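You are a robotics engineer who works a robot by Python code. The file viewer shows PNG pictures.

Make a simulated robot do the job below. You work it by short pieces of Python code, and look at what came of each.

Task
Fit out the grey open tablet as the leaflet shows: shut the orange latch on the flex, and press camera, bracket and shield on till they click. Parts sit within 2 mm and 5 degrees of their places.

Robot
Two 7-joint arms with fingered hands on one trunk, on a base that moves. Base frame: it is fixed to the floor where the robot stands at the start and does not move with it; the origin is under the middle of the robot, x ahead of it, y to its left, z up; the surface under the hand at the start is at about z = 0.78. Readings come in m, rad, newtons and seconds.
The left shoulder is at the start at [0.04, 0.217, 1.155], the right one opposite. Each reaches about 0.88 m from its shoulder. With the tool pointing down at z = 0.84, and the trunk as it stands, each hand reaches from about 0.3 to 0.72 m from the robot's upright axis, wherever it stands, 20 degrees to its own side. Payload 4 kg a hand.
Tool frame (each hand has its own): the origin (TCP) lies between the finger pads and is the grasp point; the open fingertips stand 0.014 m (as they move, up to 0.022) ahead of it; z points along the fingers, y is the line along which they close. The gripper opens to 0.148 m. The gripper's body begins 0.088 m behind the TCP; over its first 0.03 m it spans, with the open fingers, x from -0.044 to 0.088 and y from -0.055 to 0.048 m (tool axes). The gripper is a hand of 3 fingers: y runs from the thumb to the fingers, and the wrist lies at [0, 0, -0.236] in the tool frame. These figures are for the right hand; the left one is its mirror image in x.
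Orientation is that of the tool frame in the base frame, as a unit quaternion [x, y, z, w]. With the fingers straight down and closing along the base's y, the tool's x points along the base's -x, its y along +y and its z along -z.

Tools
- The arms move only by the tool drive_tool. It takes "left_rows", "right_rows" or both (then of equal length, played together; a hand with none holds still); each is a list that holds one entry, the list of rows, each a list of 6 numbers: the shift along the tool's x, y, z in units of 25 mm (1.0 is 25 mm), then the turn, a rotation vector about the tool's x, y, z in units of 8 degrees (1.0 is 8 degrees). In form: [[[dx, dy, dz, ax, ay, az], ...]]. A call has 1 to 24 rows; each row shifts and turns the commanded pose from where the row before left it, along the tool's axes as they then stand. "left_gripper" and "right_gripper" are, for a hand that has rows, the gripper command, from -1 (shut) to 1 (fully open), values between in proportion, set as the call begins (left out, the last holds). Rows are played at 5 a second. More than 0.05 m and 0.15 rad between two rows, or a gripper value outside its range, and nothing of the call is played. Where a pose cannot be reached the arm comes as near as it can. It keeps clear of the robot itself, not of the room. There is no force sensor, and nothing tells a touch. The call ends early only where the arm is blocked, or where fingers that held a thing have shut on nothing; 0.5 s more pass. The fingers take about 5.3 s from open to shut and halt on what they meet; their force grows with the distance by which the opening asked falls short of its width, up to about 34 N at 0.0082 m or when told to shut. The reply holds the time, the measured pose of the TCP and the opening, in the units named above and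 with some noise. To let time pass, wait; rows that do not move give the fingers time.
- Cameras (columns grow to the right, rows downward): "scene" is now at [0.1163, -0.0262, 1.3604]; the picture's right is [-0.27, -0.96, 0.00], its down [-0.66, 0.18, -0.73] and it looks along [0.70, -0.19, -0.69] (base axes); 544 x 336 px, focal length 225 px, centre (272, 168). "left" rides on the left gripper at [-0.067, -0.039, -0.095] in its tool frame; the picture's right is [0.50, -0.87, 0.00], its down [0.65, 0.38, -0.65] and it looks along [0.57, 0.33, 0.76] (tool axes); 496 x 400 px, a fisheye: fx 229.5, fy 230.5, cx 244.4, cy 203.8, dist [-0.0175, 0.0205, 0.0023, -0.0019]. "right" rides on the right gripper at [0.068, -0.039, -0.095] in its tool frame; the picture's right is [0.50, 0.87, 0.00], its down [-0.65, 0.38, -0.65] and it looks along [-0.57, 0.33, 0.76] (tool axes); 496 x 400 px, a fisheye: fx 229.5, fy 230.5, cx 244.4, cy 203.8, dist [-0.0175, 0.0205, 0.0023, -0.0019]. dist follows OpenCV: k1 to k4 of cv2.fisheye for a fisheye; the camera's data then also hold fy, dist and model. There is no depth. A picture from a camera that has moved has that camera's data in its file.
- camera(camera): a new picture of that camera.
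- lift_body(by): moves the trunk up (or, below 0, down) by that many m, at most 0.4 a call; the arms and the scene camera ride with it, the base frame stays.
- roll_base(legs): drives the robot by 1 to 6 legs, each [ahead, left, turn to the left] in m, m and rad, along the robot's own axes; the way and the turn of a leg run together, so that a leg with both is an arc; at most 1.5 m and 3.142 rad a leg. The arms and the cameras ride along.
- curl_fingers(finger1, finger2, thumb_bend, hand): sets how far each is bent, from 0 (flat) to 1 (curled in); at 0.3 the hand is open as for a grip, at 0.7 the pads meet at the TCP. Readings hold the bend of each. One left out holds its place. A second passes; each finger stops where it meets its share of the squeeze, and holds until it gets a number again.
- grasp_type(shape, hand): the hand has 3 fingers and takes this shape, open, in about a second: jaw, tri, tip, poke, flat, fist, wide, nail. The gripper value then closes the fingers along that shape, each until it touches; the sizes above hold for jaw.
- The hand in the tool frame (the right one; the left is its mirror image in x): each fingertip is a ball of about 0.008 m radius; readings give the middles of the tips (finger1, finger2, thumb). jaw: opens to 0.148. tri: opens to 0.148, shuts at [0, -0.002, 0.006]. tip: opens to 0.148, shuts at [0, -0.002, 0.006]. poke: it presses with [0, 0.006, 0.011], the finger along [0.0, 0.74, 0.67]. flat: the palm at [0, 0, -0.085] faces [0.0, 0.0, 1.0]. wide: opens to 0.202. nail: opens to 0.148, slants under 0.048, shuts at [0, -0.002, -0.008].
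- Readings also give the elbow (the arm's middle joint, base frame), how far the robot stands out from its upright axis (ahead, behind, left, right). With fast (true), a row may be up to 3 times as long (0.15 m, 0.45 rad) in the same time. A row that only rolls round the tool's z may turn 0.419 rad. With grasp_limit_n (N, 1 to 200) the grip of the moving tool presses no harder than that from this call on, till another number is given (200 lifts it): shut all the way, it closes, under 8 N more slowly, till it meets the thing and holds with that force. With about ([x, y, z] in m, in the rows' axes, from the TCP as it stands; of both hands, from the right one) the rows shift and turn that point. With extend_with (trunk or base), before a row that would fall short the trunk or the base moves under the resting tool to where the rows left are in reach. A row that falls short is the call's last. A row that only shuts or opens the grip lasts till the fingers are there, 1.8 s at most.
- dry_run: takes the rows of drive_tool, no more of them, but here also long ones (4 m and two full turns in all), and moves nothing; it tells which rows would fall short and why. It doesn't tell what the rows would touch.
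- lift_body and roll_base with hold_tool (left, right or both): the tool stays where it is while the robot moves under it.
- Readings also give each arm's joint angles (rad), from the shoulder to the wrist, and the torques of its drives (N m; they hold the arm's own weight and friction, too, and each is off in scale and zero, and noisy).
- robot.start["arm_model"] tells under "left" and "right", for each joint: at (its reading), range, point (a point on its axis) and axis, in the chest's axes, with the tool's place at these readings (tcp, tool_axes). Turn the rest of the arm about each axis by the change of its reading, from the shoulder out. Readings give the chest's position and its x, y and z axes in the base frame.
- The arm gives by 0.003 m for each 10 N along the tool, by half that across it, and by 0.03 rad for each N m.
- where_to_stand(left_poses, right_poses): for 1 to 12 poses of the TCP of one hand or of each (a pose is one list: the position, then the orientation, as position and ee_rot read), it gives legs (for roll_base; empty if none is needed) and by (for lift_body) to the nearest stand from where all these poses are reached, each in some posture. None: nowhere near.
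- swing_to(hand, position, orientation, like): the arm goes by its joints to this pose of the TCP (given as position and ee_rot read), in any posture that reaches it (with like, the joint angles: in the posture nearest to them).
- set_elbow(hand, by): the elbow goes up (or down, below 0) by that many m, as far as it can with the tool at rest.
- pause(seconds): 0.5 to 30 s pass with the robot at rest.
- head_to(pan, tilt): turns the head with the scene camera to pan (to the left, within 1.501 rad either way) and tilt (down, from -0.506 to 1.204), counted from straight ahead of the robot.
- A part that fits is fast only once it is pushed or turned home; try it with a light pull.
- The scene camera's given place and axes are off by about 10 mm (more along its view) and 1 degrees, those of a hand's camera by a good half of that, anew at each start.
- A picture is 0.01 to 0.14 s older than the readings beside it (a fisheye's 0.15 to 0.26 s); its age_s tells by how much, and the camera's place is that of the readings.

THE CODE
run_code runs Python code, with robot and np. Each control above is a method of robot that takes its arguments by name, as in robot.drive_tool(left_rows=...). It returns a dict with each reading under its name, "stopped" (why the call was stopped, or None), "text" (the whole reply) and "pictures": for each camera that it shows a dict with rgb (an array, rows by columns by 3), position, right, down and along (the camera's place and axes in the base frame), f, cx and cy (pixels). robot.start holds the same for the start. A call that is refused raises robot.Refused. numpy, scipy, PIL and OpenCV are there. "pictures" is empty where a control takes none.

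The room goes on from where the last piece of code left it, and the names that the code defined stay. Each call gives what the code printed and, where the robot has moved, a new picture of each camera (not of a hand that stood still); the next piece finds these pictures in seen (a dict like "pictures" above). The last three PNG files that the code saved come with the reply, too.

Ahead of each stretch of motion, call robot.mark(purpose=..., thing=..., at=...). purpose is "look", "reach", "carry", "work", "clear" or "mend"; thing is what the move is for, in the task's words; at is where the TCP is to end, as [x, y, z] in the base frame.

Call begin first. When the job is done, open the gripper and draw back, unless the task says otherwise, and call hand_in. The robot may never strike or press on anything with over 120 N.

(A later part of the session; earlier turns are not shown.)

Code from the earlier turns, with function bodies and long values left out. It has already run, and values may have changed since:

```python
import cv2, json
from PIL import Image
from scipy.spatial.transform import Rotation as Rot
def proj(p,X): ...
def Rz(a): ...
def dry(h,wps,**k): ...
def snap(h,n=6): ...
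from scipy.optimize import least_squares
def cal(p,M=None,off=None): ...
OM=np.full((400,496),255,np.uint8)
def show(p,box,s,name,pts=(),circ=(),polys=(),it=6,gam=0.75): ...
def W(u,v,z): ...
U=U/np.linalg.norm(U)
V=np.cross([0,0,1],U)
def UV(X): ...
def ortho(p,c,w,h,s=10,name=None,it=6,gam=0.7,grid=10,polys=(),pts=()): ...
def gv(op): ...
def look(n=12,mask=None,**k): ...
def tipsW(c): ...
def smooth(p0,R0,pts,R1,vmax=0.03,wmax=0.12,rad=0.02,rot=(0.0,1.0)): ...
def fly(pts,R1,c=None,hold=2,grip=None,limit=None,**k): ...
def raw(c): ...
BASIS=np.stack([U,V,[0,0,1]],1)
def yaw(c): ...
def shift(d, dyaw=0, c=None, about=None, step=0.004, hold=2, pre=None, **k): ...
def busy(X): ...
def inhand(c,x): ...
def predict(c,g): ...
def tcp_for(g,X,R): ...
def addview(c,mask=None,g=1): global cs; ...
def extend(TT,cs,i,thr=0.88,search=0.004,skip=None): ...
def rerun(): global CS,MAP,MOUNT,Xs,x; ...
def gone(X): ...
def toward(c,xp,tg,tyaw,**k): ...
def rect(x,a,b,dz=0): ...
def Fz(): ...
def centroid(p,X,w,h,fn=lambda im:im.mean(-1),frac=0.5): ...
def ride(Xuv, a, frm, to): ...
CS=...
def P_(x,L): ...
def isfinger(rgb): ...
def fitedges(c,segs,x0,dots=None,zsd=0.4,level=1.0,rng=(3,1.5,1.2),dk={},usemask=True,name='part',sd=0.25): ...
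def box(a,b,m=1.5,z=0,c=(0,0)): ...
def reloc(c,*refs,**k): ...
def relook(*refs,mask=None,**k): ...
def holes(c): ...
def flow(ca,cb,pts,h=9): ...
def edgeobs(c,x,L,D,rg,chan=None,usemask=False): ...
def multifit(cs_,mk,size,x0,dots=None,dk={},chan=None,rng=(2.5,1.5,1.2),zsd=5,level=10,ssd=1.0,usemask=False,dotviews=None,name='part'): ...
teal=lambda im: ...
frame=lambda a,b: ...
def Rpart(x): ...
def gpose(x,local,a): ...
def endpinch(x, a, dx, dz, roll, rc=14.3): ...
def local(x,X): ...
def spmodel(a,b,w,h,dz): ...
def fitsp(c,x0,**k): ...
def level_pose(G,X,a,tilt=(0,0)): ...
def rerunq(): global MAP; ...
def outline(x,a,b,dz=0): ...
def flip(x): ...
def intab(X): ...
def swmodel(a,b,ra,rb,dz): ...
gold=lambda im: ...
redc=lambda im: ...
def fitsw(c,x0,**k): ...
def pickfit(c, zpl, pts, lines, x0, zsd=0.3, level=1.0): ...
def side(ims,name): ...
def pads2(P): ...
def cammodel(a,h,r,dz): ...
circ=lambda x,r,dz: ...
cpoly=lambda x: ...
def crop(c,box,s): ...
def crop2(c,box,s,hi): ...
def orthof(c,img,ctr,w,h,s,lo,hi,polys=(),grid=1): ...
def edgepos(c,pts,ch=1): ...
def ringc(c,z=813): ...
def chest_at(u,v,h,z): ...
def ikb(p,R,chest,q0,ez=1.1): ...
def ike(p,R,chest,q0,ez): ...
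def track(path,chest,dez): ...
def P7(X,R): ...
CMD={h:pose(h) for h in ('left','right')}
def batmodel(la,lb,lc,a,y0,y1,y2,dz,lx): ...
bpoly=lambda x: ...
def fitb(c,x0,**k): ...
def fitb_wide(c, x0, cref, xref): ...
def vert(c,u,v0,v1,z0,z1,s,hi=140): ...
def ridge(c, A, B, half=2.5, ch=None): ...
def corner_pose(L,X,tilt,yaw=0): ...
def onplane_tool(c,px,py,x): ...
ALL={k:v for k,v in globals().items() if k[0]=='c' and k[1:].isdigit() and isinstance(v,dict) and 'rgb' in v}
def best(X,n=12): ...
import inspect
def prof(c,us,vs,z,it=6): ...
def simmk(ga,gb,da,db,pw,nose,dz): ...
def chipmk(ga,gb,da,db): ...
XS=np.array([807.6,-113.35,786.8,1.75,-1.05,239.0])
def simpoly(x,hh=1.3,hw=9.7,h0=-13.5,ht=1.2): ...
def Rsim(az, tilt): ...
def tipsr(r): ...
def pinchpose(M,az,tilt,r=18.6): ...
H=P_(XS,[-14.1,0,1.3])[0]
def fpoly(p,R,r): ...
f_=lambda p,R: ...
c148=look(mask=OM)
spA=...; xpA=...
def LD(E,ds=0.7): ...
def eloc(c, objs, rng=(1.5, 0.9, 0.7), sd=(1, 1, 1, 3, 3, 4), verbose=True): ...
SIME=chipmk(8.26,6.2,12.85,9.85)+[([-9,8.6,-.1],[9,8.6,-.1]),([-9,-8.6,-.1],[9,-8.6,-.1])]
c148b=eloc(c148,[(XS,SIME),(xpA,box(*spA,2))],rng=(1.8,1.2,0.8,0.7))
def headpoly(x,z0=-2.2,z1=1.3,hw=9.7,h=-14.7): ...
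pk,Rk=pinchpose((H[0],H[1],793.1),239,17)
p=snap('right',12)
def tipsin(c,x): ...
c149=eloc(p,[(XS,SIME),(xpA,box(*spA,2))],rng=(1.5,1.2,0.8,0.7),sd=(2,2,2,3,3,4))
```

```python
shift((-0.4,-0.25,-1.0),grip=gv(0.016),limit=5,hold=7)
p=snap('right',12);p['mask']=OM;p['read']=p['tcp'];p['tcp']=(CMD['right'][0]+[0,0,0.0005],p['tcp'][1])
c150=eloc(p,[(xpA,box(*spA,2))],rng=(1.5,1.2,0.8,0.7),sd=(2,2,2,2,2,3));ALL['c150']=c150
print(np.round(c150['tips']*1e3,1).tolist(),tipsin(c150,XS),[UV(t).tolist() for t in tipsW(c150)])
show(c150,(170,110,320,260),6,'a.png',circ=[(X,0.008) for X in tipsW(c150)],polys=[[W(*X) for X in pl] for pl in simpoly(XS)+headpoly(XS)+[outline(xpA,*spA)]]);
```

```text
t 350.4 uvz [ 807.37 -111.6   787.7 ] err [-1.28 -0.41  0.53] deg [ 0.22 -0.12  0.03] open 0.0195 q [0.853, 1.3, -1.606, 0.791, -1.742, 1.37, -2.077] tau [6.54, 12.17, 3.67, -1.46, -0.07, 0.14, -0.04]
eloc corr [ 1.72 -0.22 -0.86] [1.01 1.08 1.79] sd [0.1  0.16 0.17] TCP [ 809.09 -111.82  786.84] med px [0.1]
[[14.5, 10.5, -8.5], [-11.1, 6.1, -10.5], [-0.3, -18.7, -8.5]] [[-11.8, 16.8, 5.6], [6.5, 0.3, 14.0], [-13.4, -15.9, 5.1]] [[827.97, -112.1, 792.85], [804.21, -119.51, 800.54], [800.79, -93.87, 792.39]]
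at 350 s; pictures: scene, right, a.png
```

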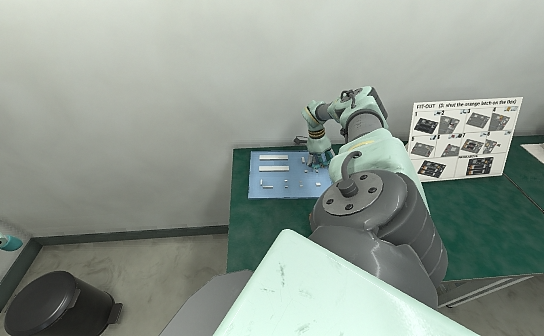

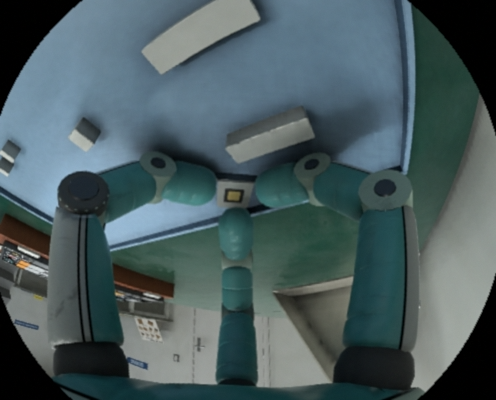

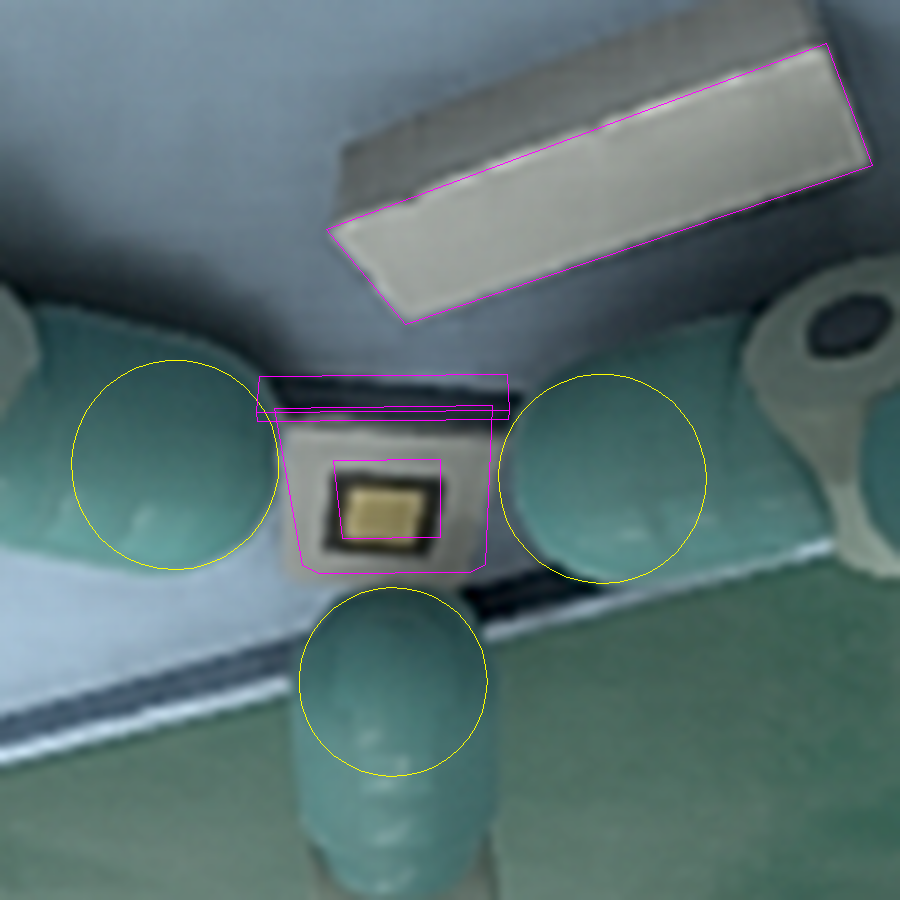

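```python
def simfit(c,x0,rng=(1.2,0.9,0.7),E=None,zsd=1.0,level=6,sh_=True,name='a.png'):
    E=SIME if E is None else E
    x,_=multifit([c],lambda d:E,[0],x0,rng=rng,zsd=zsd,level=level,usemask=True,name='sim')
    if sh_: show(c,(195,150,275,230),11,name,polys=[[W(*X) for X in pl] for pl in simpoly(x,hw=10)+headpoly(x,z0=-2.7,hw=10)+[outline(x,8.2,6.2)]])
    return x
x150=simfit(c150,[805.3,-114.9,786.9,1.75,-1.05,230],rng=(2,1.2,0.9,0.7))
robot.mark(purpose='carry',thing='SIM tray',at=[float(v) for v in W(541,-283,811)])
shift((0,0,12),step=0.006,hold=2)
p=snap('right',12);p['mask']=OM;p['read']=p['tcp'];p['tcp']=(CMD['right'][0]+[0,0,-0.0005],p['tcp'][1])
c151=eloc(p,[(xpA,box(*spA,2))],rng=(2,1.2,0.8,0.7),sd=(2,2,2,2,2,3));ALL['c151']=c151
G150=inhand(c150,x150);print('pred',np.round(predict(c151,G150),2))
x151=simfit(c151,predict(c151,G150),name='b.png')
print(np.round(c151['tips']*1e3,1).tolist(),tipsin(c151,x151))
```

```text
sim [ 806.15 -114.61  787.17    0.43   -1.37  231.33    0.  ] sd [0.16 0.23 0.19 0.53 0.52 0.22] n [74] med 0.1
t 351.3 uvz [ 806.56 -110.53  799.8 ] err [-2.09  0.66  0.63] deg [ 0.22 -0.12  0.03] open 0.0195 q [0.883, 1.332, -1.607, 0.843, -1.773, 1.393, -2.059] tau [7.04, 12.72, 4.38, -1.55, -0.08, 0.27, -0.1]
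eloc corr [ 2.09 -0.6  -2.49] [1.05 0.77 1.2 ] sd [0.12 0.17 0.21] TCP [ 808.65 -111.13  797.31] med px [0.17]
pred [ 805.71 -113.92  797.63    0.43   -1.39 -128.7 ]
sim [ 805.6  -114.1   797.03    0.16   -2.4  -128.05    0.  ] sd [0.18 0.26 0.21 0.53 0.58 0.26] n [69] med 0.12
[[16.0, 9.8, -8.2], [-11.1, 6.1, -10.5], [-0.3, -18.7, -8.5]] [[-17.3, 15.7, 4.6], [4.5, 1.9, 14.1], [-13.4, -16.8, 6.0]]
at 351 s; pictures: scene, right, a.png, b.png
```

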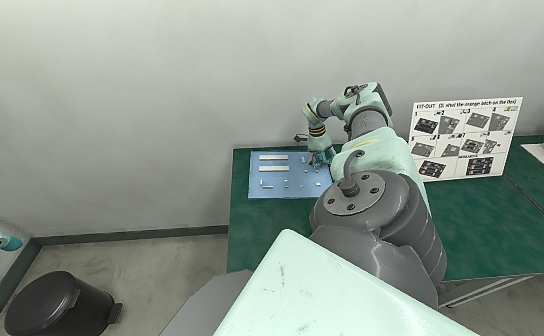

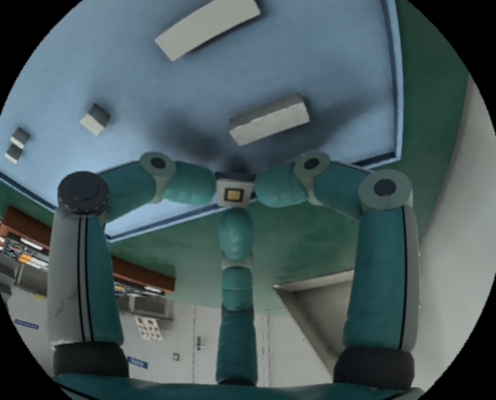

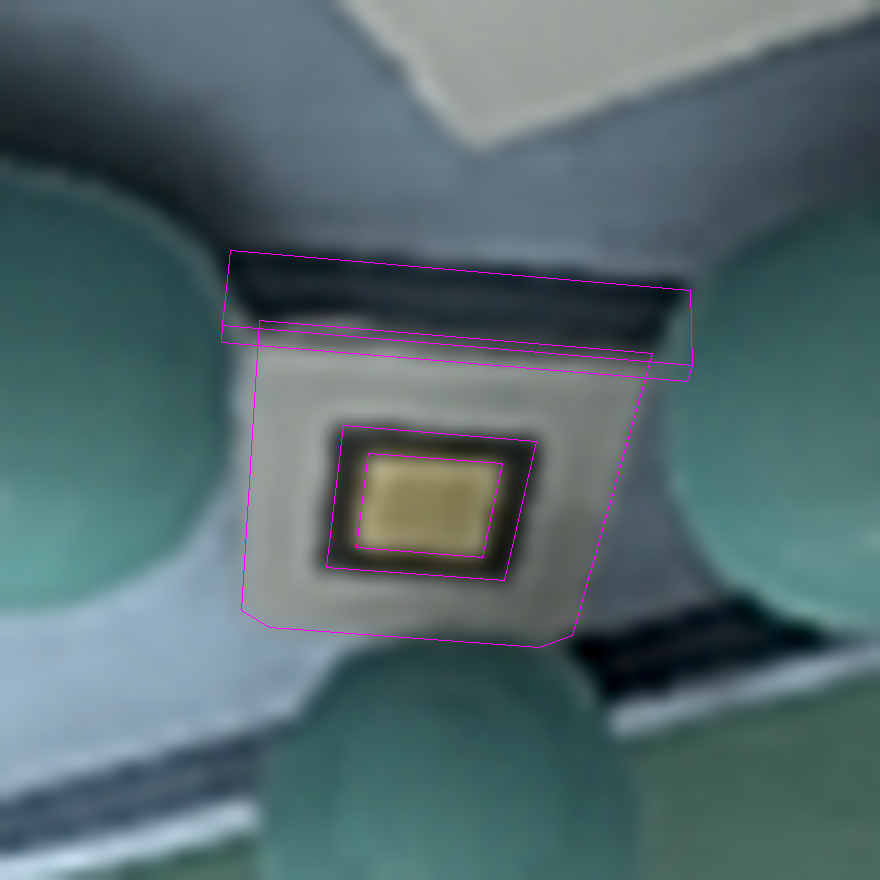

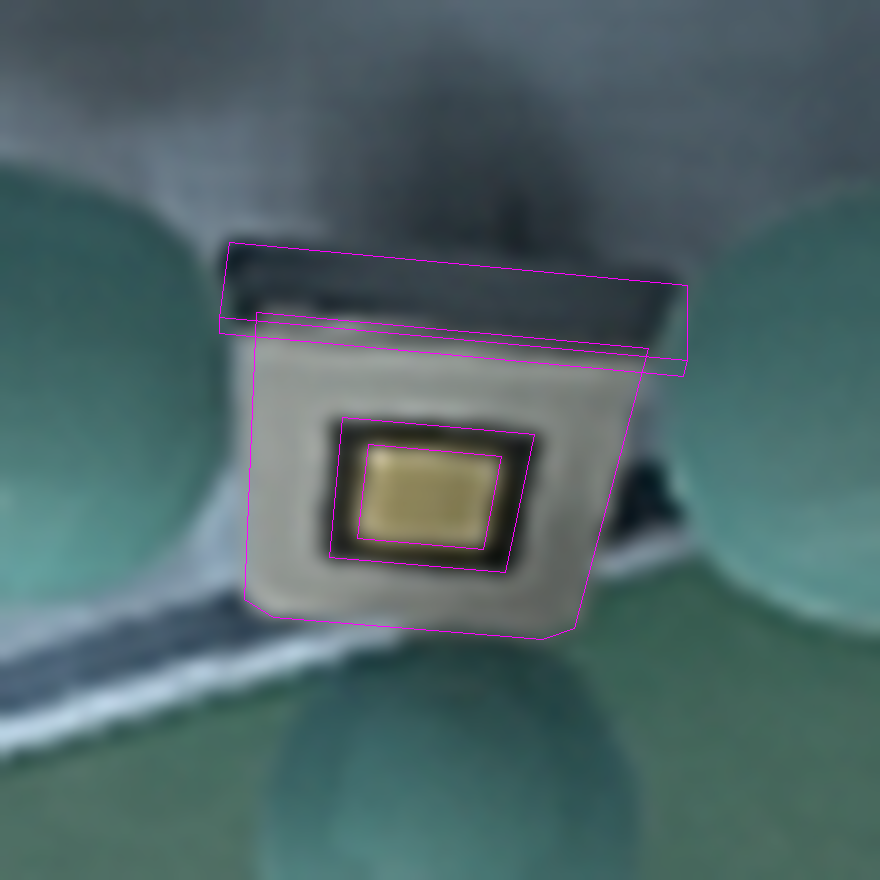

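```python
G151=inhand(c151,x151)
pt,Rg=level_pose(G151,(540.6,-293,840),90)
pt=UV(pt) if np.abs(pt).max()<10 else np.array(pt);print(pt,UV(Rg[:,2]))
CMD['right']=(c151['tcp'][0].copy(),c151['tcp'][1].copy())
pts=[(795,-120,838),tuple(pt)]
o=dry('right',smooth(*CMD['right'],[W(*q_) for q_ in pts],Rg,vmax=0.05,wmax=0.2,rot=(0.06,0.97)),step=0.2,astep=0.6)
assert 'every row' in o['text']
fly(pts,Rg,vmax=0.025,wmax=0.14,rad=0.03,rot=(0.06,0.97),hold=2)
c152=look(mask=OM);ALL['c152']=c152
print('pred',np.round(predict(c152,G151),2))
x152=simfit(c152,predict(c152,G151),name='b.png')
show(c152,(150,90,350,250),6,'a.png',polys=[[W(*X) for X in [(530,-277.3,812.7),(551.2,-277.3,812.7),(551.2,-277.3,807.6),(530,-277.3,807.6)]]]);
```

```text
[ 540.02 -297.22  840.14] [  -4.71  312.47 -949.92]
21 every row is in reach
right fingertips at the last pose, as now bent (base frame): [[0.456, -0.401, 0.846], [0.474, -0.383, 0.856], [0.489, -0.404, 0.847]]
t 358.9 uvz [ 537.4  -298.05  842.5 ] err [-2.62 -0.83  2.36] deg [-0.51  0.05 -0.23] open 0.0198 q [1.1, 2.133, -2.494, 1.485, -0.335, 0.721, -0.719] tau [-9.11, 8.3, 2.78, -1.24, 0.08, 0.28, -0.08]
loc n 2 med 0.65 corr [0.76 0.95 0.93] [ 0.7  -0.54 -1.11] sd [0.35 0.68 0.43] TCP [ 538.16 -297.1   843.43] yaw 66.12 zaxis [ -3.39 304.72]
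pred [ 538.76 -292.88  843.25   -0.47    0.02   89.7 ]
sim [ 537.79 -291.86  842.8    -1.84   -2.94   93.74    0.  ] sd [0.02 0.24 0.15 0.43 0.91 0.2 ] n [64] med 0.09
at 359 s; pictures: scene, right, b.png, a.png
```

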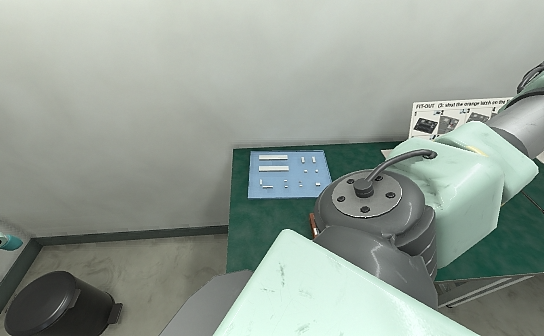

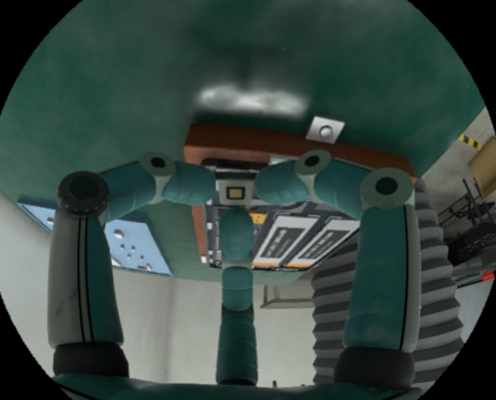

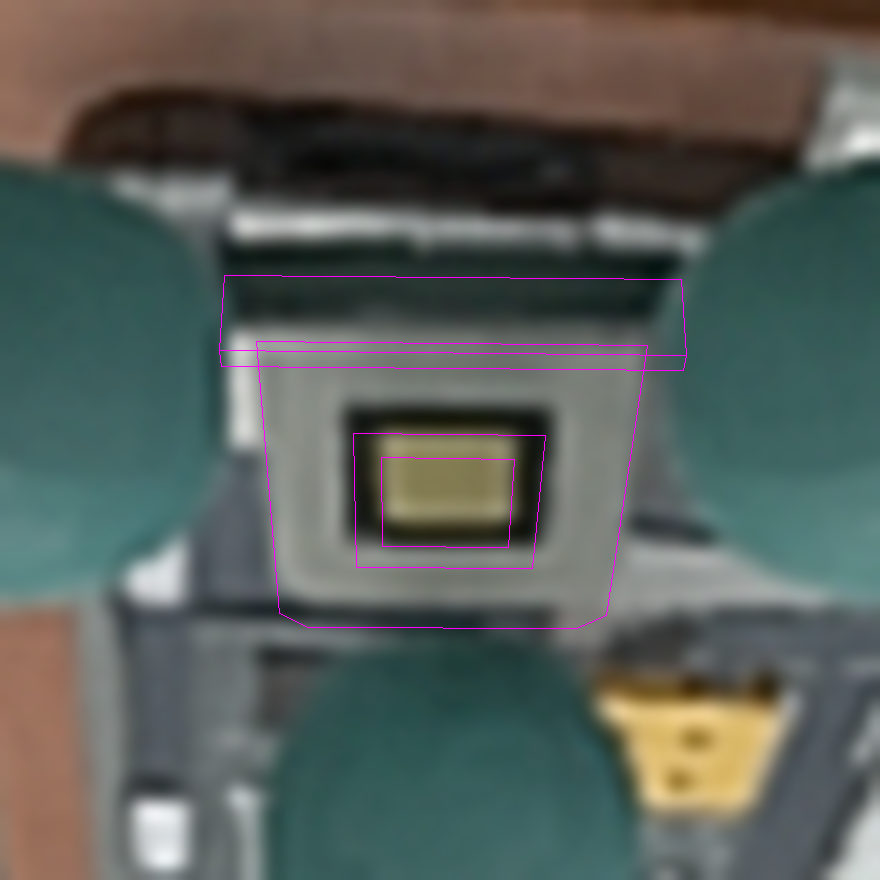

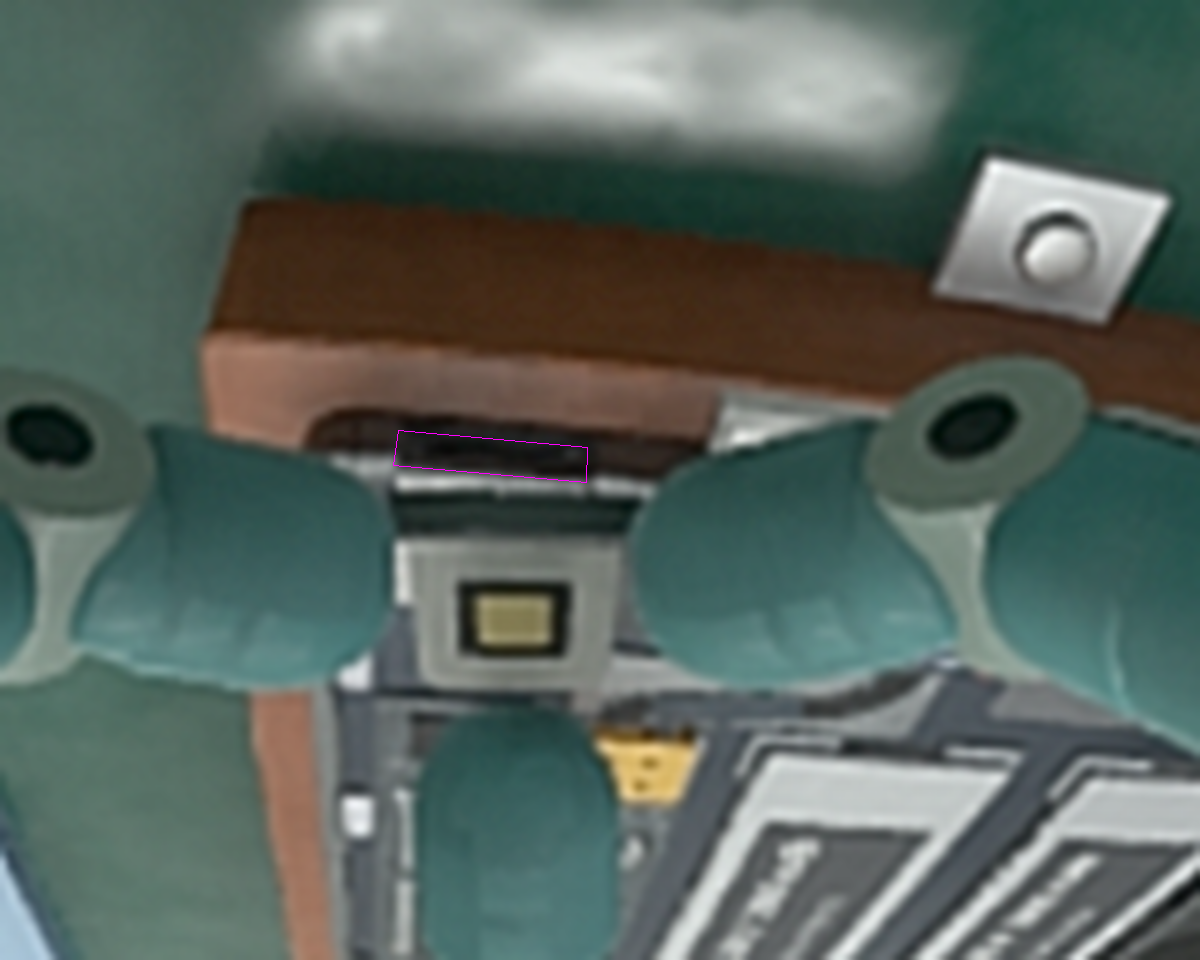

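```python
print(np.round(c152['tips']*1e3,1).tolist())
x152=simfit(c152,[537.8,-293.8,842.8,-1,0,94.5],name='b.png',rng=(1.0,0.8,0.7))
print(tipsin(c152,x152))
side([crop2(c,(195,155,275,220),7,190) for c in (c150,c151,c152)],'a.png')
p=snap('right',40);print(robot.camera(camera='right').get('time_s'))
c152h=dict(c152);c152h['rgb']=p['rgb'];print(p['rgb'].dtype)
Image.fromarray(crop2(c152h,(195,148,280,182),20,70)).save('c.png')
```

```text
[[17.4, 10.2, -7.8], [-11.1, 6.1, -10.5], [-0.3, -18.7, -8.5]]
sim [ 537.92 -294.09  842.86   -2.43   -2.96   93.87    0.  ] sd [0.02 0.21 0.14 0.26 0.63 0.19] n [78] med 0.1
[[-16.0, 16.8, 4.5], [5.2, -0.1, 14.7], [-13.7, -17.0, 5.0]]
None
uint8
at 359 s; pictures: b.png, a.png, c.png
```

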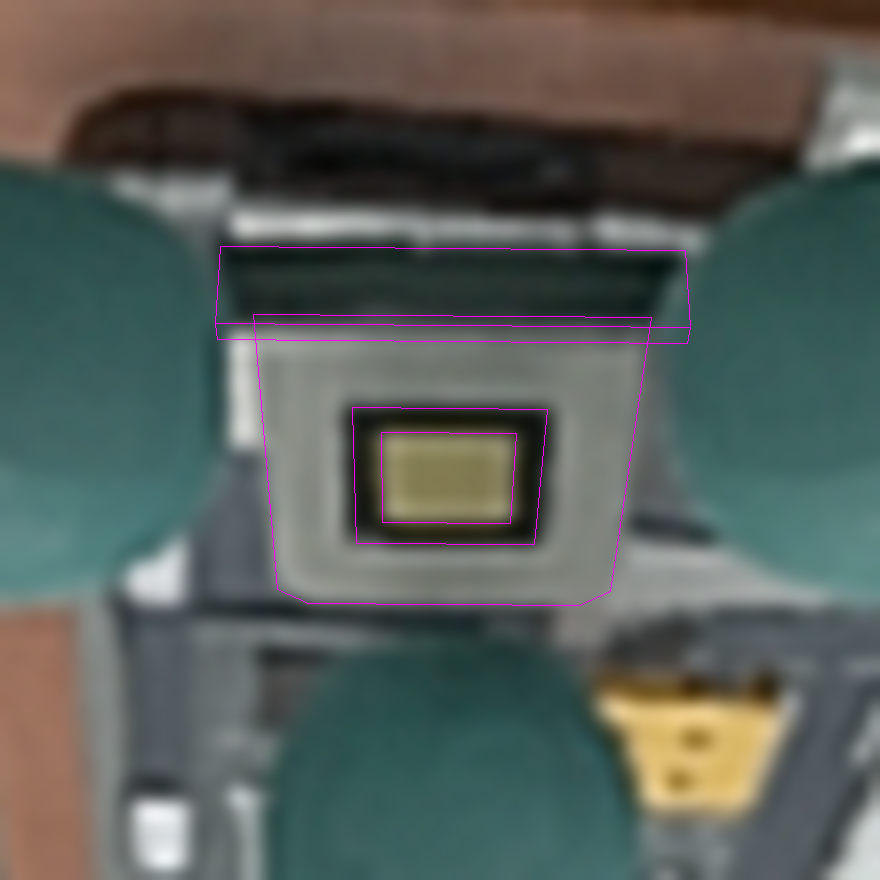

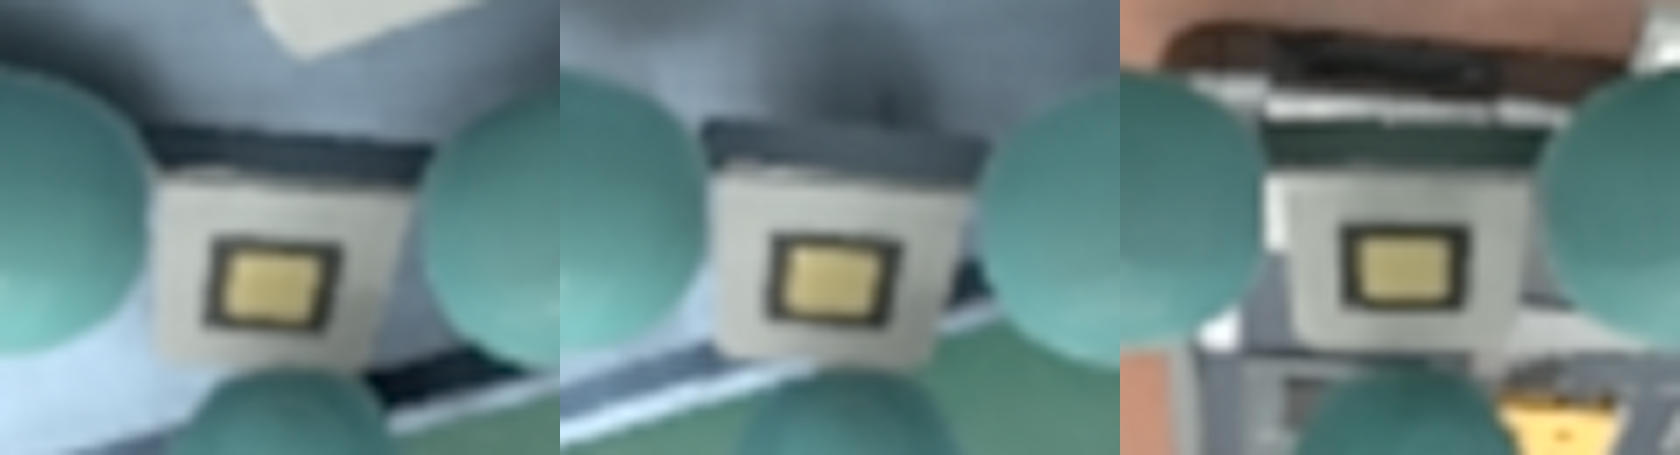

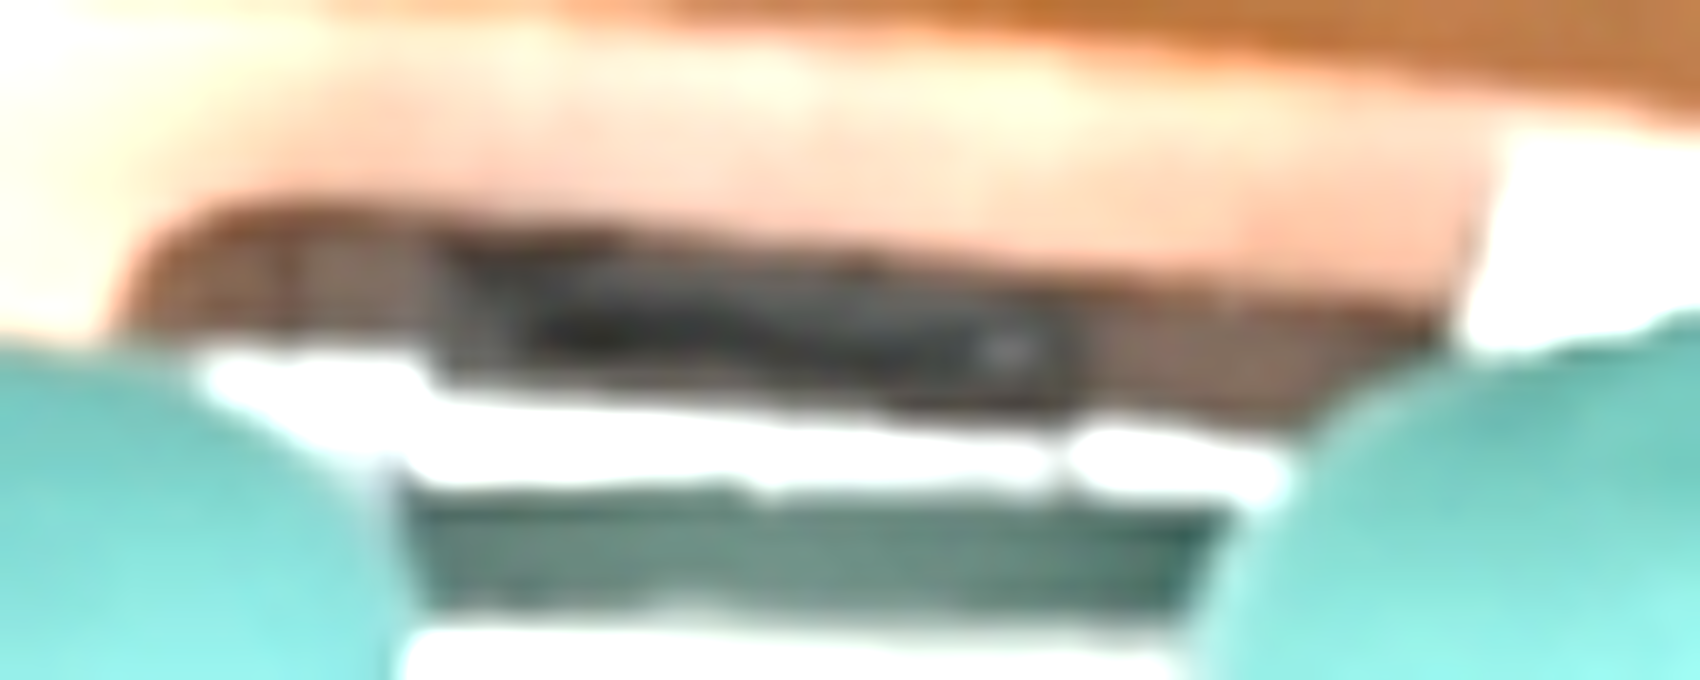

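```python
def favg(n=30): return np.mean([robot.camera(camera='right')['pictures']['right']['rgb'].astype(np.float32) for _ in range(n)],0)
F152=favg(40)
old=[CS[1],CS[10],CS[17],ALL['c46'],ALL['c56'],ALL['c58'],ALL['c21']]
side([ortho(c,(492,-296,783),40,40,9,grid=5,gam=0.7) for c in [CS[1],CS[10],CS[17],ALL['c21'],c152]],'a.png')
def wallview(c,img,v,u0,u1,z0,z1,s,hi,gam=0.7,lo=0):
    us=u0+(np.arange(int((u1-u0)*s))+.5)/s;zs=z1-(np.arange(int((z1-z0)*s))+.5)/s
    X=(us[None,:,None]*U+v*V+zs[:,None,None]*np.array([0,0,1]))*1e-3;uv=proj(c,X).astype(np.float32)
    f=cv2.remap(img.astype(np.float32),uv[...,0],uv[...,1],cv2.INTER_LANCZOS4);im=(np.clip((f-lo)/(hi-lo),0,1)**gam*255).astype(np.uint8)
    for z in range(int(np.ceil(z0)),int(z1)+1):
        cv2.putText(im,'%d'%z,(0,int((z1-z)*s)+4),0,0.4,(255,255,0),1)
        for u in range(int(np.ceil(u0/5))*5,int(u1),5): cv2.circle(im,(int((u-u0)*s),int((z1-z)*s)),1,(0,255,0),-1);cv2.putText(im,'%d'%u,(int((u-u0)*s)-10,12),0,0.4,(255,255,0),1)
    return im,f,us,zs
im,f,us,zs=wallview(c152,F152,-277.3,518,566,800,816,30,70,lo=10);Image.fromarray(im).save('b.png')
for a,b in ((535,547),(521,528)):
    pr=f[:,(us>a)&(us<b)].mean(1);print([(round(z,1),np.round(v).astype(int).tolist()) for z,v in zip(zs[60:400:9],pr[60:400:9])])
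```

```text
[(np.float64(814.0), [107, 112, 110]), (np.float64(813.7), [101, 105, 104]), (np.float64(813.4), [90, 93, 92]), (np.float64(813.1), [75, 78, 77]), (np.float64(812.8), [60, 62, 61]), (np.float64(812.5), [47, 48, 46]), (np.float64(812.2), [36, 36, 34]), (np.float64(811.9), [28, 28, 26]), (np.float64(811.6), [23, 22, 21]), (np.float64(811.3), [19, 18, 17]), (np.float64(811.0), [17, 16, 15]), (np.float64(810.7), [14, 14, 13]), (np.float64(810.4), [12, 12, 11]), (np.float64(810.1), [10, 10, 9]), (np.float64(809.8), [9, 9, 9]), (np.float64(809.5), [9, 9, 9]), (np.float64(809.2), [9, 10, 9]), (np.float64(808.9), [10, 11, 10]), (np.float64(808.6), [11, 12, 11]), (np.float64(808.3), [12, 13, 12]), (np.float64(808.0), [14, 14, 14]), (np.float64(807.7), [15, 15, 15]), (np.float64(807.4), [16, 16, 16]), (np.float64(807.1), [17, 17, 16]), (np.float64(806.8), [18, 17, 16]), (np.float64(806.5), [19, 17, 15]), (np.float64(806.2), [20, 17, 15]), (np.float64(805.9), [22, 17, 15]), (np.float64(805.6), [25, 19, 16]), (np.float64(805.3), [31, 22, 18]), (np.float64(805.0), [38, 28, 23]), (np.float64(804.7), [46, 34, 29]), (np.float64(804.4), [55, 41, 35]), (np.float64(804.1), [62, 47, 40]), (np.float64(803.8), [68, 52, 44]), (np.float64(803.5), [72, 54, 46]), (np.float64(803.2), [75, 56, 47]), (np.float64(802.9), [76, 57, 48])]
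[(np.float64(814.0), [60, 72, 70]), (np.float64(813.7), [70, 80, 79]), (np.float64(813.4), [76, 86, 85]), (np.float64(813.1), [80, 89, 88]), (np.float64(812.8), [81, 89, 87]), (np.float64(812.5), [77, 84, 82]), (np.float64(812.2), [70, 76, 74]), (np.float64(811.9), [61, 65, 63]), (np.float64(811.6), [50, 53, 51]), (np.float64(811.3), [40, 41, 39]), (np.float64(811.0), [32, 32, 29]), (np.float64(810.7), [27, 26, 23]), (np.float64(810.4), [25, 22, 19]), (np.float64(810.1), [24, 21, 18]), (np.float64(809.8), [25, 20, 17]), (np.float64(809.5), [26, 21, 17]), (np.float64(809.2), [26, 21, 17]), (np.float64(808.9), [27, 21, 17]), (np.float64(808.6), [27, 21, 17]), (np.float64(808.3), [27, 21, 17]), (np.float64(808.0), [27, 21, 18]), (np.float64(807.7), [27, 21, 18]), (np.float64(807.4), [27, 21, 17]), (np.float64(807.1), [27, 21, 17]), (np.float64(806.8), [27, 20, 16]), (np.float64(806.5), [27, 20, 16]), (np.float64(806.2), [28, 19, 15]), (np.float64(805.9), [29, 20, 15]), (np.float64(805.6), [32, 21, 16]), (np.float64(805.3), [36, 24, 18]), (np.float64(805.0), [42, 28, 21]), (np.float64(804.7), [48, 32, 24]), (np.float64(804.4), [54, 37, 28]), (np.float64(804.1), [61, 41, 32]), (np.float64(803.8), [66, 45, 36]), (np.float64(803.5), [71, 48, 38]), (np.float64(803.2), [74, 50, 40]), (np.float64(802.9), [75, 51, 41])]
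at 359 s; pictures: a.png, b.png
```

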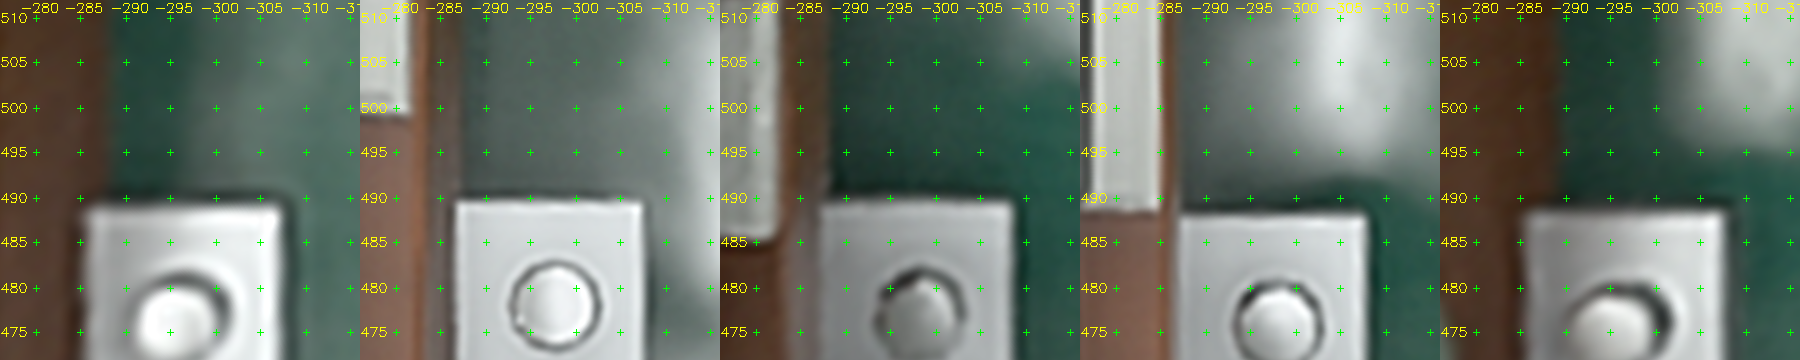

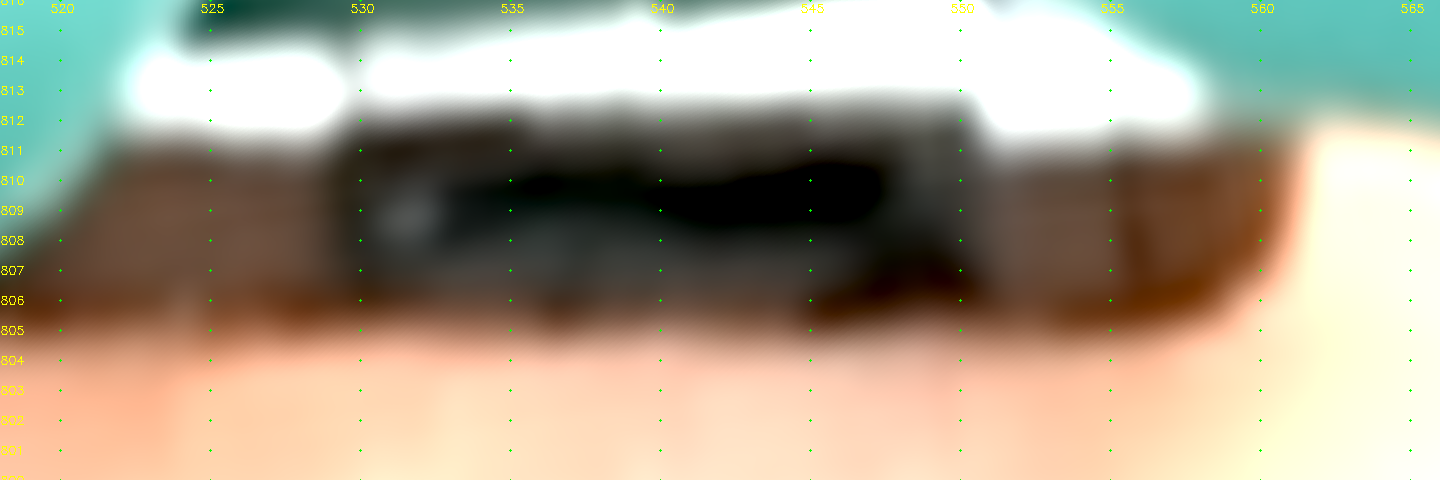

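```python
fixE=[([-48,0,0],[-5,0,0]),([0,4,0],[0,18,0])]
xF,_=multifit([CS[1],CS[2],CS[10],CS[17],ALL['c46'],ALL['c56'],ALL['c58'],CS[14]],lambda d:fixE,[0],[570.5,-286.9,804.9,0,0,0],rng=(1.5,1.0,0.8),level=0.05)
footE=box(20,22,2)
xO,sO=multifit([CS[1],CS[10],CS[17],ALL['c16'],ALL['c18']],lambda a,b:box(a,b,2.5),[24,20.5],[477.5,-297.3,783.5,0,0,0],rng=(1.5,1.0,0.8),level=0.05,ssd=2)
STAT=[(xF,[([-95,0,0],[-5,0,0]),([0,4,0],[0,14,0])]),(xO,box(*sO,2.5))]
c152b=eloc(c152,[(xF,[([-65,0,0],[-5,0,0]),([0,4,0],[0,14,0]),([0,85,0],[0,135,0])]),STAT[1]],rng=(2,1.2,0.8,0.7),sd=(2,2,2,2,2,3))
pl=lambda objs:[[W(*X) for X in P_(x,[a,b])] for x,E in objs for a,b in E]
show(c152b,(170,100,360,250),6,'a.png',polys=pl(STAT)+pl([(xF,[([0,85,0],[0,135,0])])])+[[W(*X) for X in [(530,-277.3,812.7),(551.2,-277.3,812.7),(551.2,-277.3,807.6),(530,-277.3,807.6)]]]);
im,f,us,zs=wallview(c152b,F152,-277.3,518,566,800,816,30,130,lo=5);Image.fromarray(im).save('b.png')
x152=simfit(c152b,predict(c152b,inhand(c152,x152)),sh_=False)
```

```text
part [ 569.81 -287.16  804.47   -0.     -0.06   -0.08    0.  ] sd [0.09 0.02 0.04 0.05 0.05 0.04] n [43, 43, 46, 21, 31, 9, 43, 5] med 0.17
part [ 477.49 -297.13  783.47   -0.01   -0.02    0.09   24.1    20.62] sd [0.02 0.01 0.06 0.05 0.05 0.08] n [55, 53, 42, 53, 42] med 0.14
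eloc corr [2.28 0.66 1.76] [ 0.04  0.3  -0.47] sd [0.19 0.4  0.36] TCP [ 539.67 -297.39  844.26] med px [0.19, 0.02]
sim [ 539.43 -294.27  843.63   -2.51   -3.01   93.85    0.  ] sd [0.02 0.21 0.14 0.26 0.62 0.19] n [78] med 0.08
at 359 s; pictures: a.png, b.png
```

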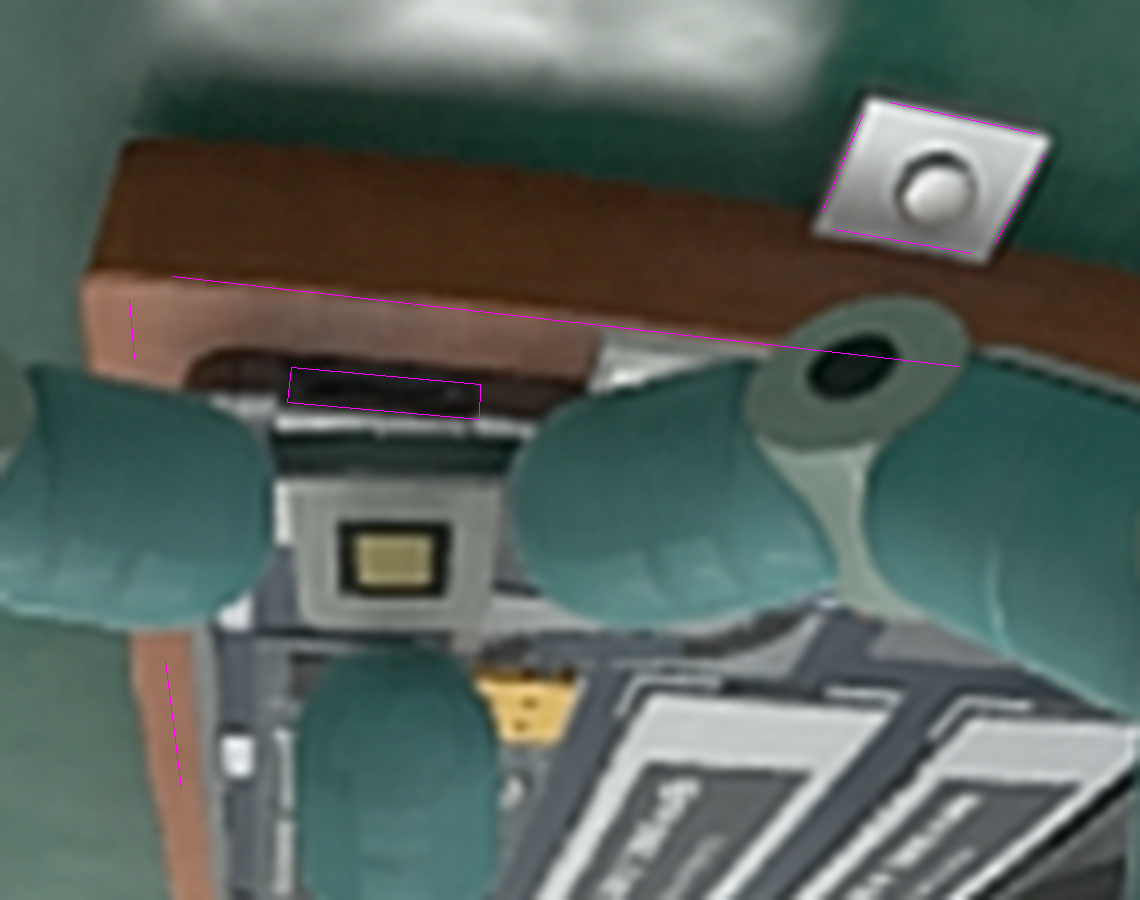

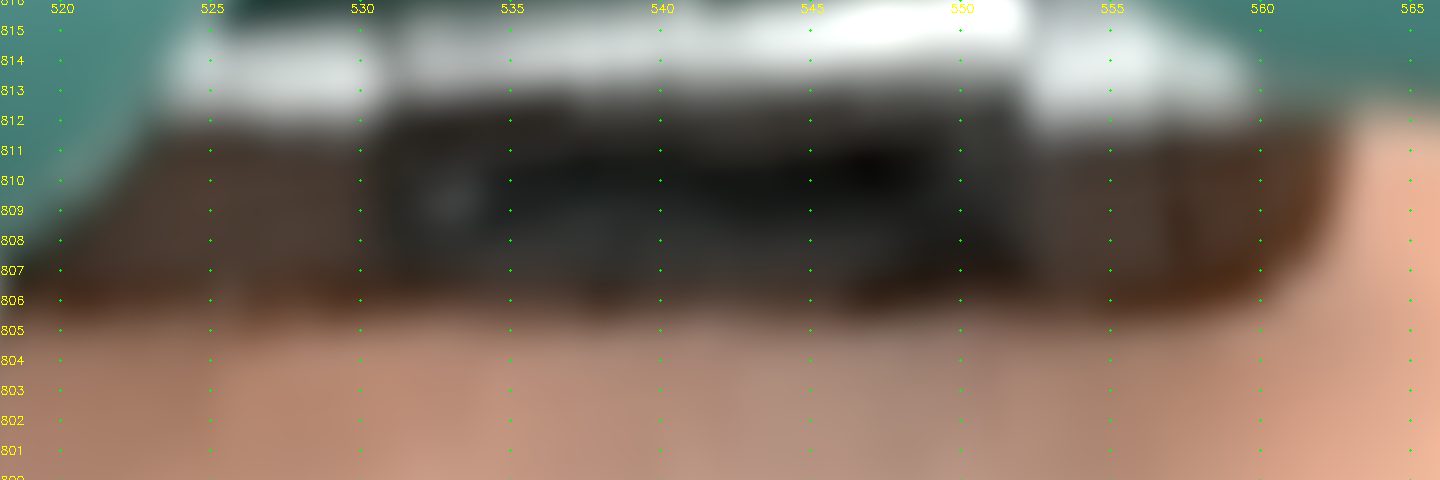

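```python
xF,_=multifit([CS[1],CS[2],CS[10],CS[17],ALL['c46'],ALL['c58'],ALL['c44'],ALL['c16']],lambda d:fixE,[0],[573.3,-287.1,804.6,0,0,0],rng=(1.5,1.0,0.8),level=0.05)
STAT=[(xF,[([-66,0,0],[-5,0,0]),([0,4,0],[0,14,0]),([0,85,0],[0,135,0])]),(xO,box(*sO,2.5))]
c152b=eloc(c152,STAT,rng=(2,1.2,0.8,0.7),sd=(2,2,2,2,2,3))
show(c152b,(170,100,360,250),6,'a.png',polys=pl(STAT)+[[W(*X) for X in [(530,-277.3,812.7),(551.2,-277.3,812.7),(551.2,-277.3,807.6),(530,-277.3,807.6)]]]);
im,f,us,zs=wallview(c152b,F152,-277.3,518,566,800,816,30,130,lo=5);Image.fromarray(im).save('b.png')
x152=simfit(c152b,x152+np.r_[UV(c152b['tcp'][0])-[539.67,-297.39,844.26],0,0,0],sh_=False)
```

```text
part [ 573.4  -287.06  804.42   -0.01   -0.03    0.03    0.  ] sd [0.02 0.02 0.04 0.05 0.05 0.03] n [54, 57, 56, 39, 52, 57, 49, 43] med 0.19
eloc corr [1.08 2.32 0.07] [-0.07 -1.59  4.71] sd [0.13 0.12 0.12] TCP [ 538.48 -295.73  842.57] med px [0.2, 0.14]
sim [ 538.23 -292.7   841.98   -2.44   -3.06   94.19    0.  ] sd [0.02 0.21 0.14 0.26 0.63 0.19] n [78] med 0.09
at 359 s; pictures: a.png, b.png
```

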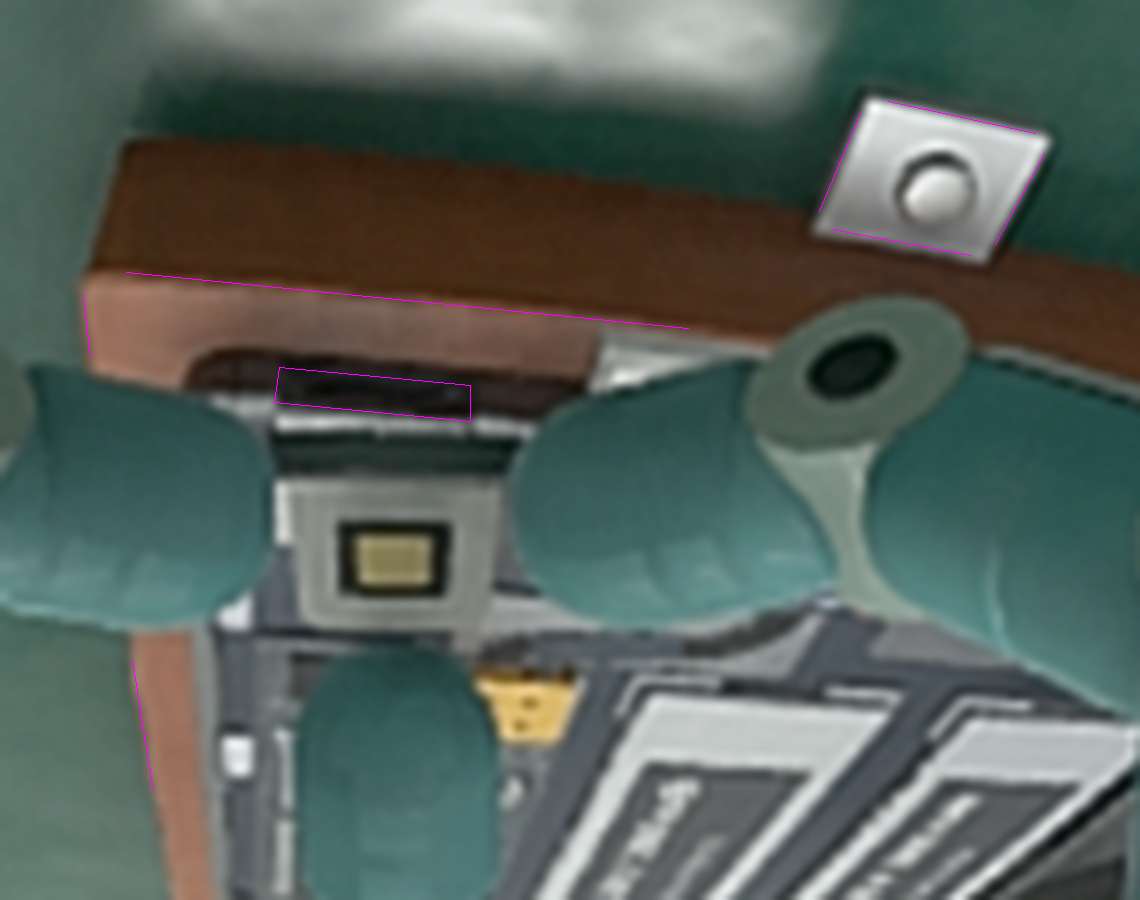

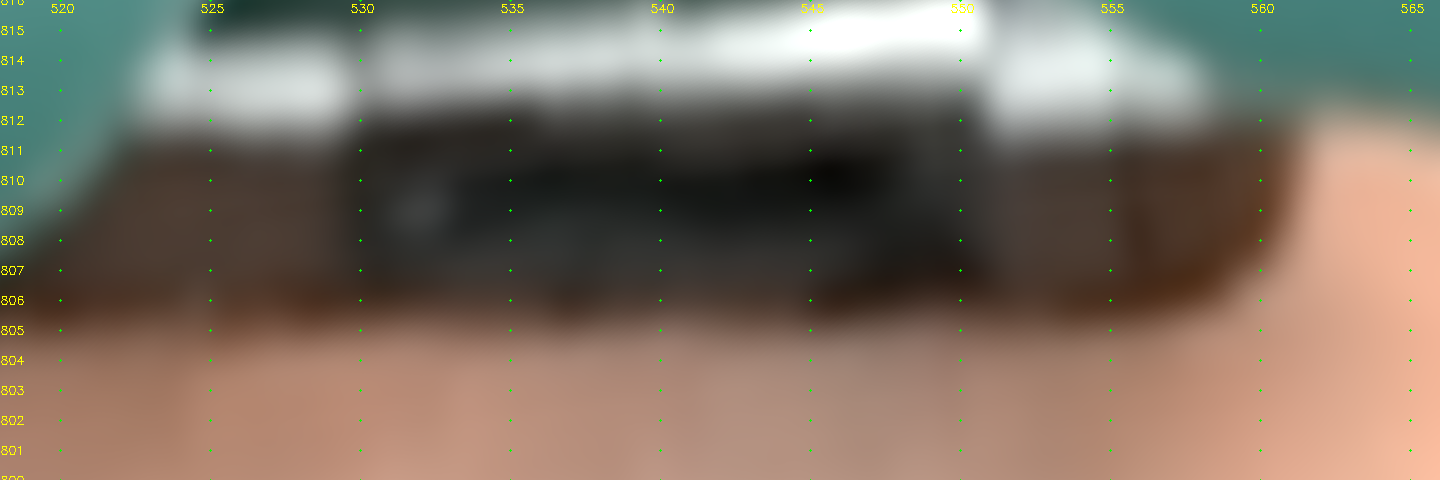

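```python
def simmk2(ga,gb,da,db,pw,nose,zb,zt):
    return box(ga,gb,1.0)+box(da,db,1.0)+[([-10,pw/2,-.1],[9.5,pw/2,-.1]),([-10,-pw/2,-.1],[9.5,-pw/2,-.1]),([nose,-5.5,-.1],[nose,5.5,-.1]),([-14.7,-8,zb],[-14.7,8,zb]),([-14.7,-7,zt],[-14.7,7,zt])]
xx,S2=multifit([c148b,c149],simmk2,[8.26,6.2,12.85,9.85,17.2,12.5,-2.7,1.3],XS,rng=(1.0,0.8,0.7),zsd=0.02,level=0.1,usemask=True)
E2=simmk2(*S2)
for c,x in ((c148b,XS),(c149,XS),(c150,x150),(c151,x151),(c152b,x152)):
    xr=simfit(c,x,E=E2,sh_=c is c152b,rng=(0.9,0.8,0.7));az=np.radians(xr[5]);print('   pitch down %.2f roll %.2f'%(xr[3:5]@[-np.sin(az),np.cos(az)],xr[3:5]@[np.cos(az),np.sin(az)]))
x152b=xr
```

```text
part [ 807.62 -113.34  786.8     1.76   -1.05  238.61    8.49    6.44   12.82    9.81   17.23   12.85   -3.17    0.71] sd [0.02 0.03 0.02 0.1  0.09 0.11] n [127, 117] med 0.11
sim [ 807.48 -113.62  786.59    1.94   -0.03  238.3     0.  ] sd [0.11 0.16 0.16 0.21 0.31 0.18] n [128] med 0.11
   pitch down 1.66 roll -0.99
sim [ 807.8  -113.03  787.04    1.63   -1.67  238.77    0.  ] sd [0.1  0.15 0.13 0.19 0.27 0.17] n [117] med 0.11
   pitch down 2.26 roll 0.58
sim [ 805.88 -114.98  786.87    0.45   -0.98  231.27    0.  ] sd [0.13 0.2  0.16 0.24 0.27 0.21] n [98] med 0.1
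   pitch down 0.97 roll 0.48
sim [ 805.53 -114.2   796.93    0.69   -1.04 -128.06    0.  ] sd [0.15 0.23 0.19 0.24 0.34 0.25] n [91] med 0.15
   pitch down 1.18 roll 0.39
sim [ 538.23 -292.36  841.78   -3.1    -1.98   94.11    0.  ] sd [0.02 0.19 0.13 0.14 0.28 0.17] n [106] med 0.1
   pitch down 3.24 roll -1.75
at 359 s; pictures: a.png
```

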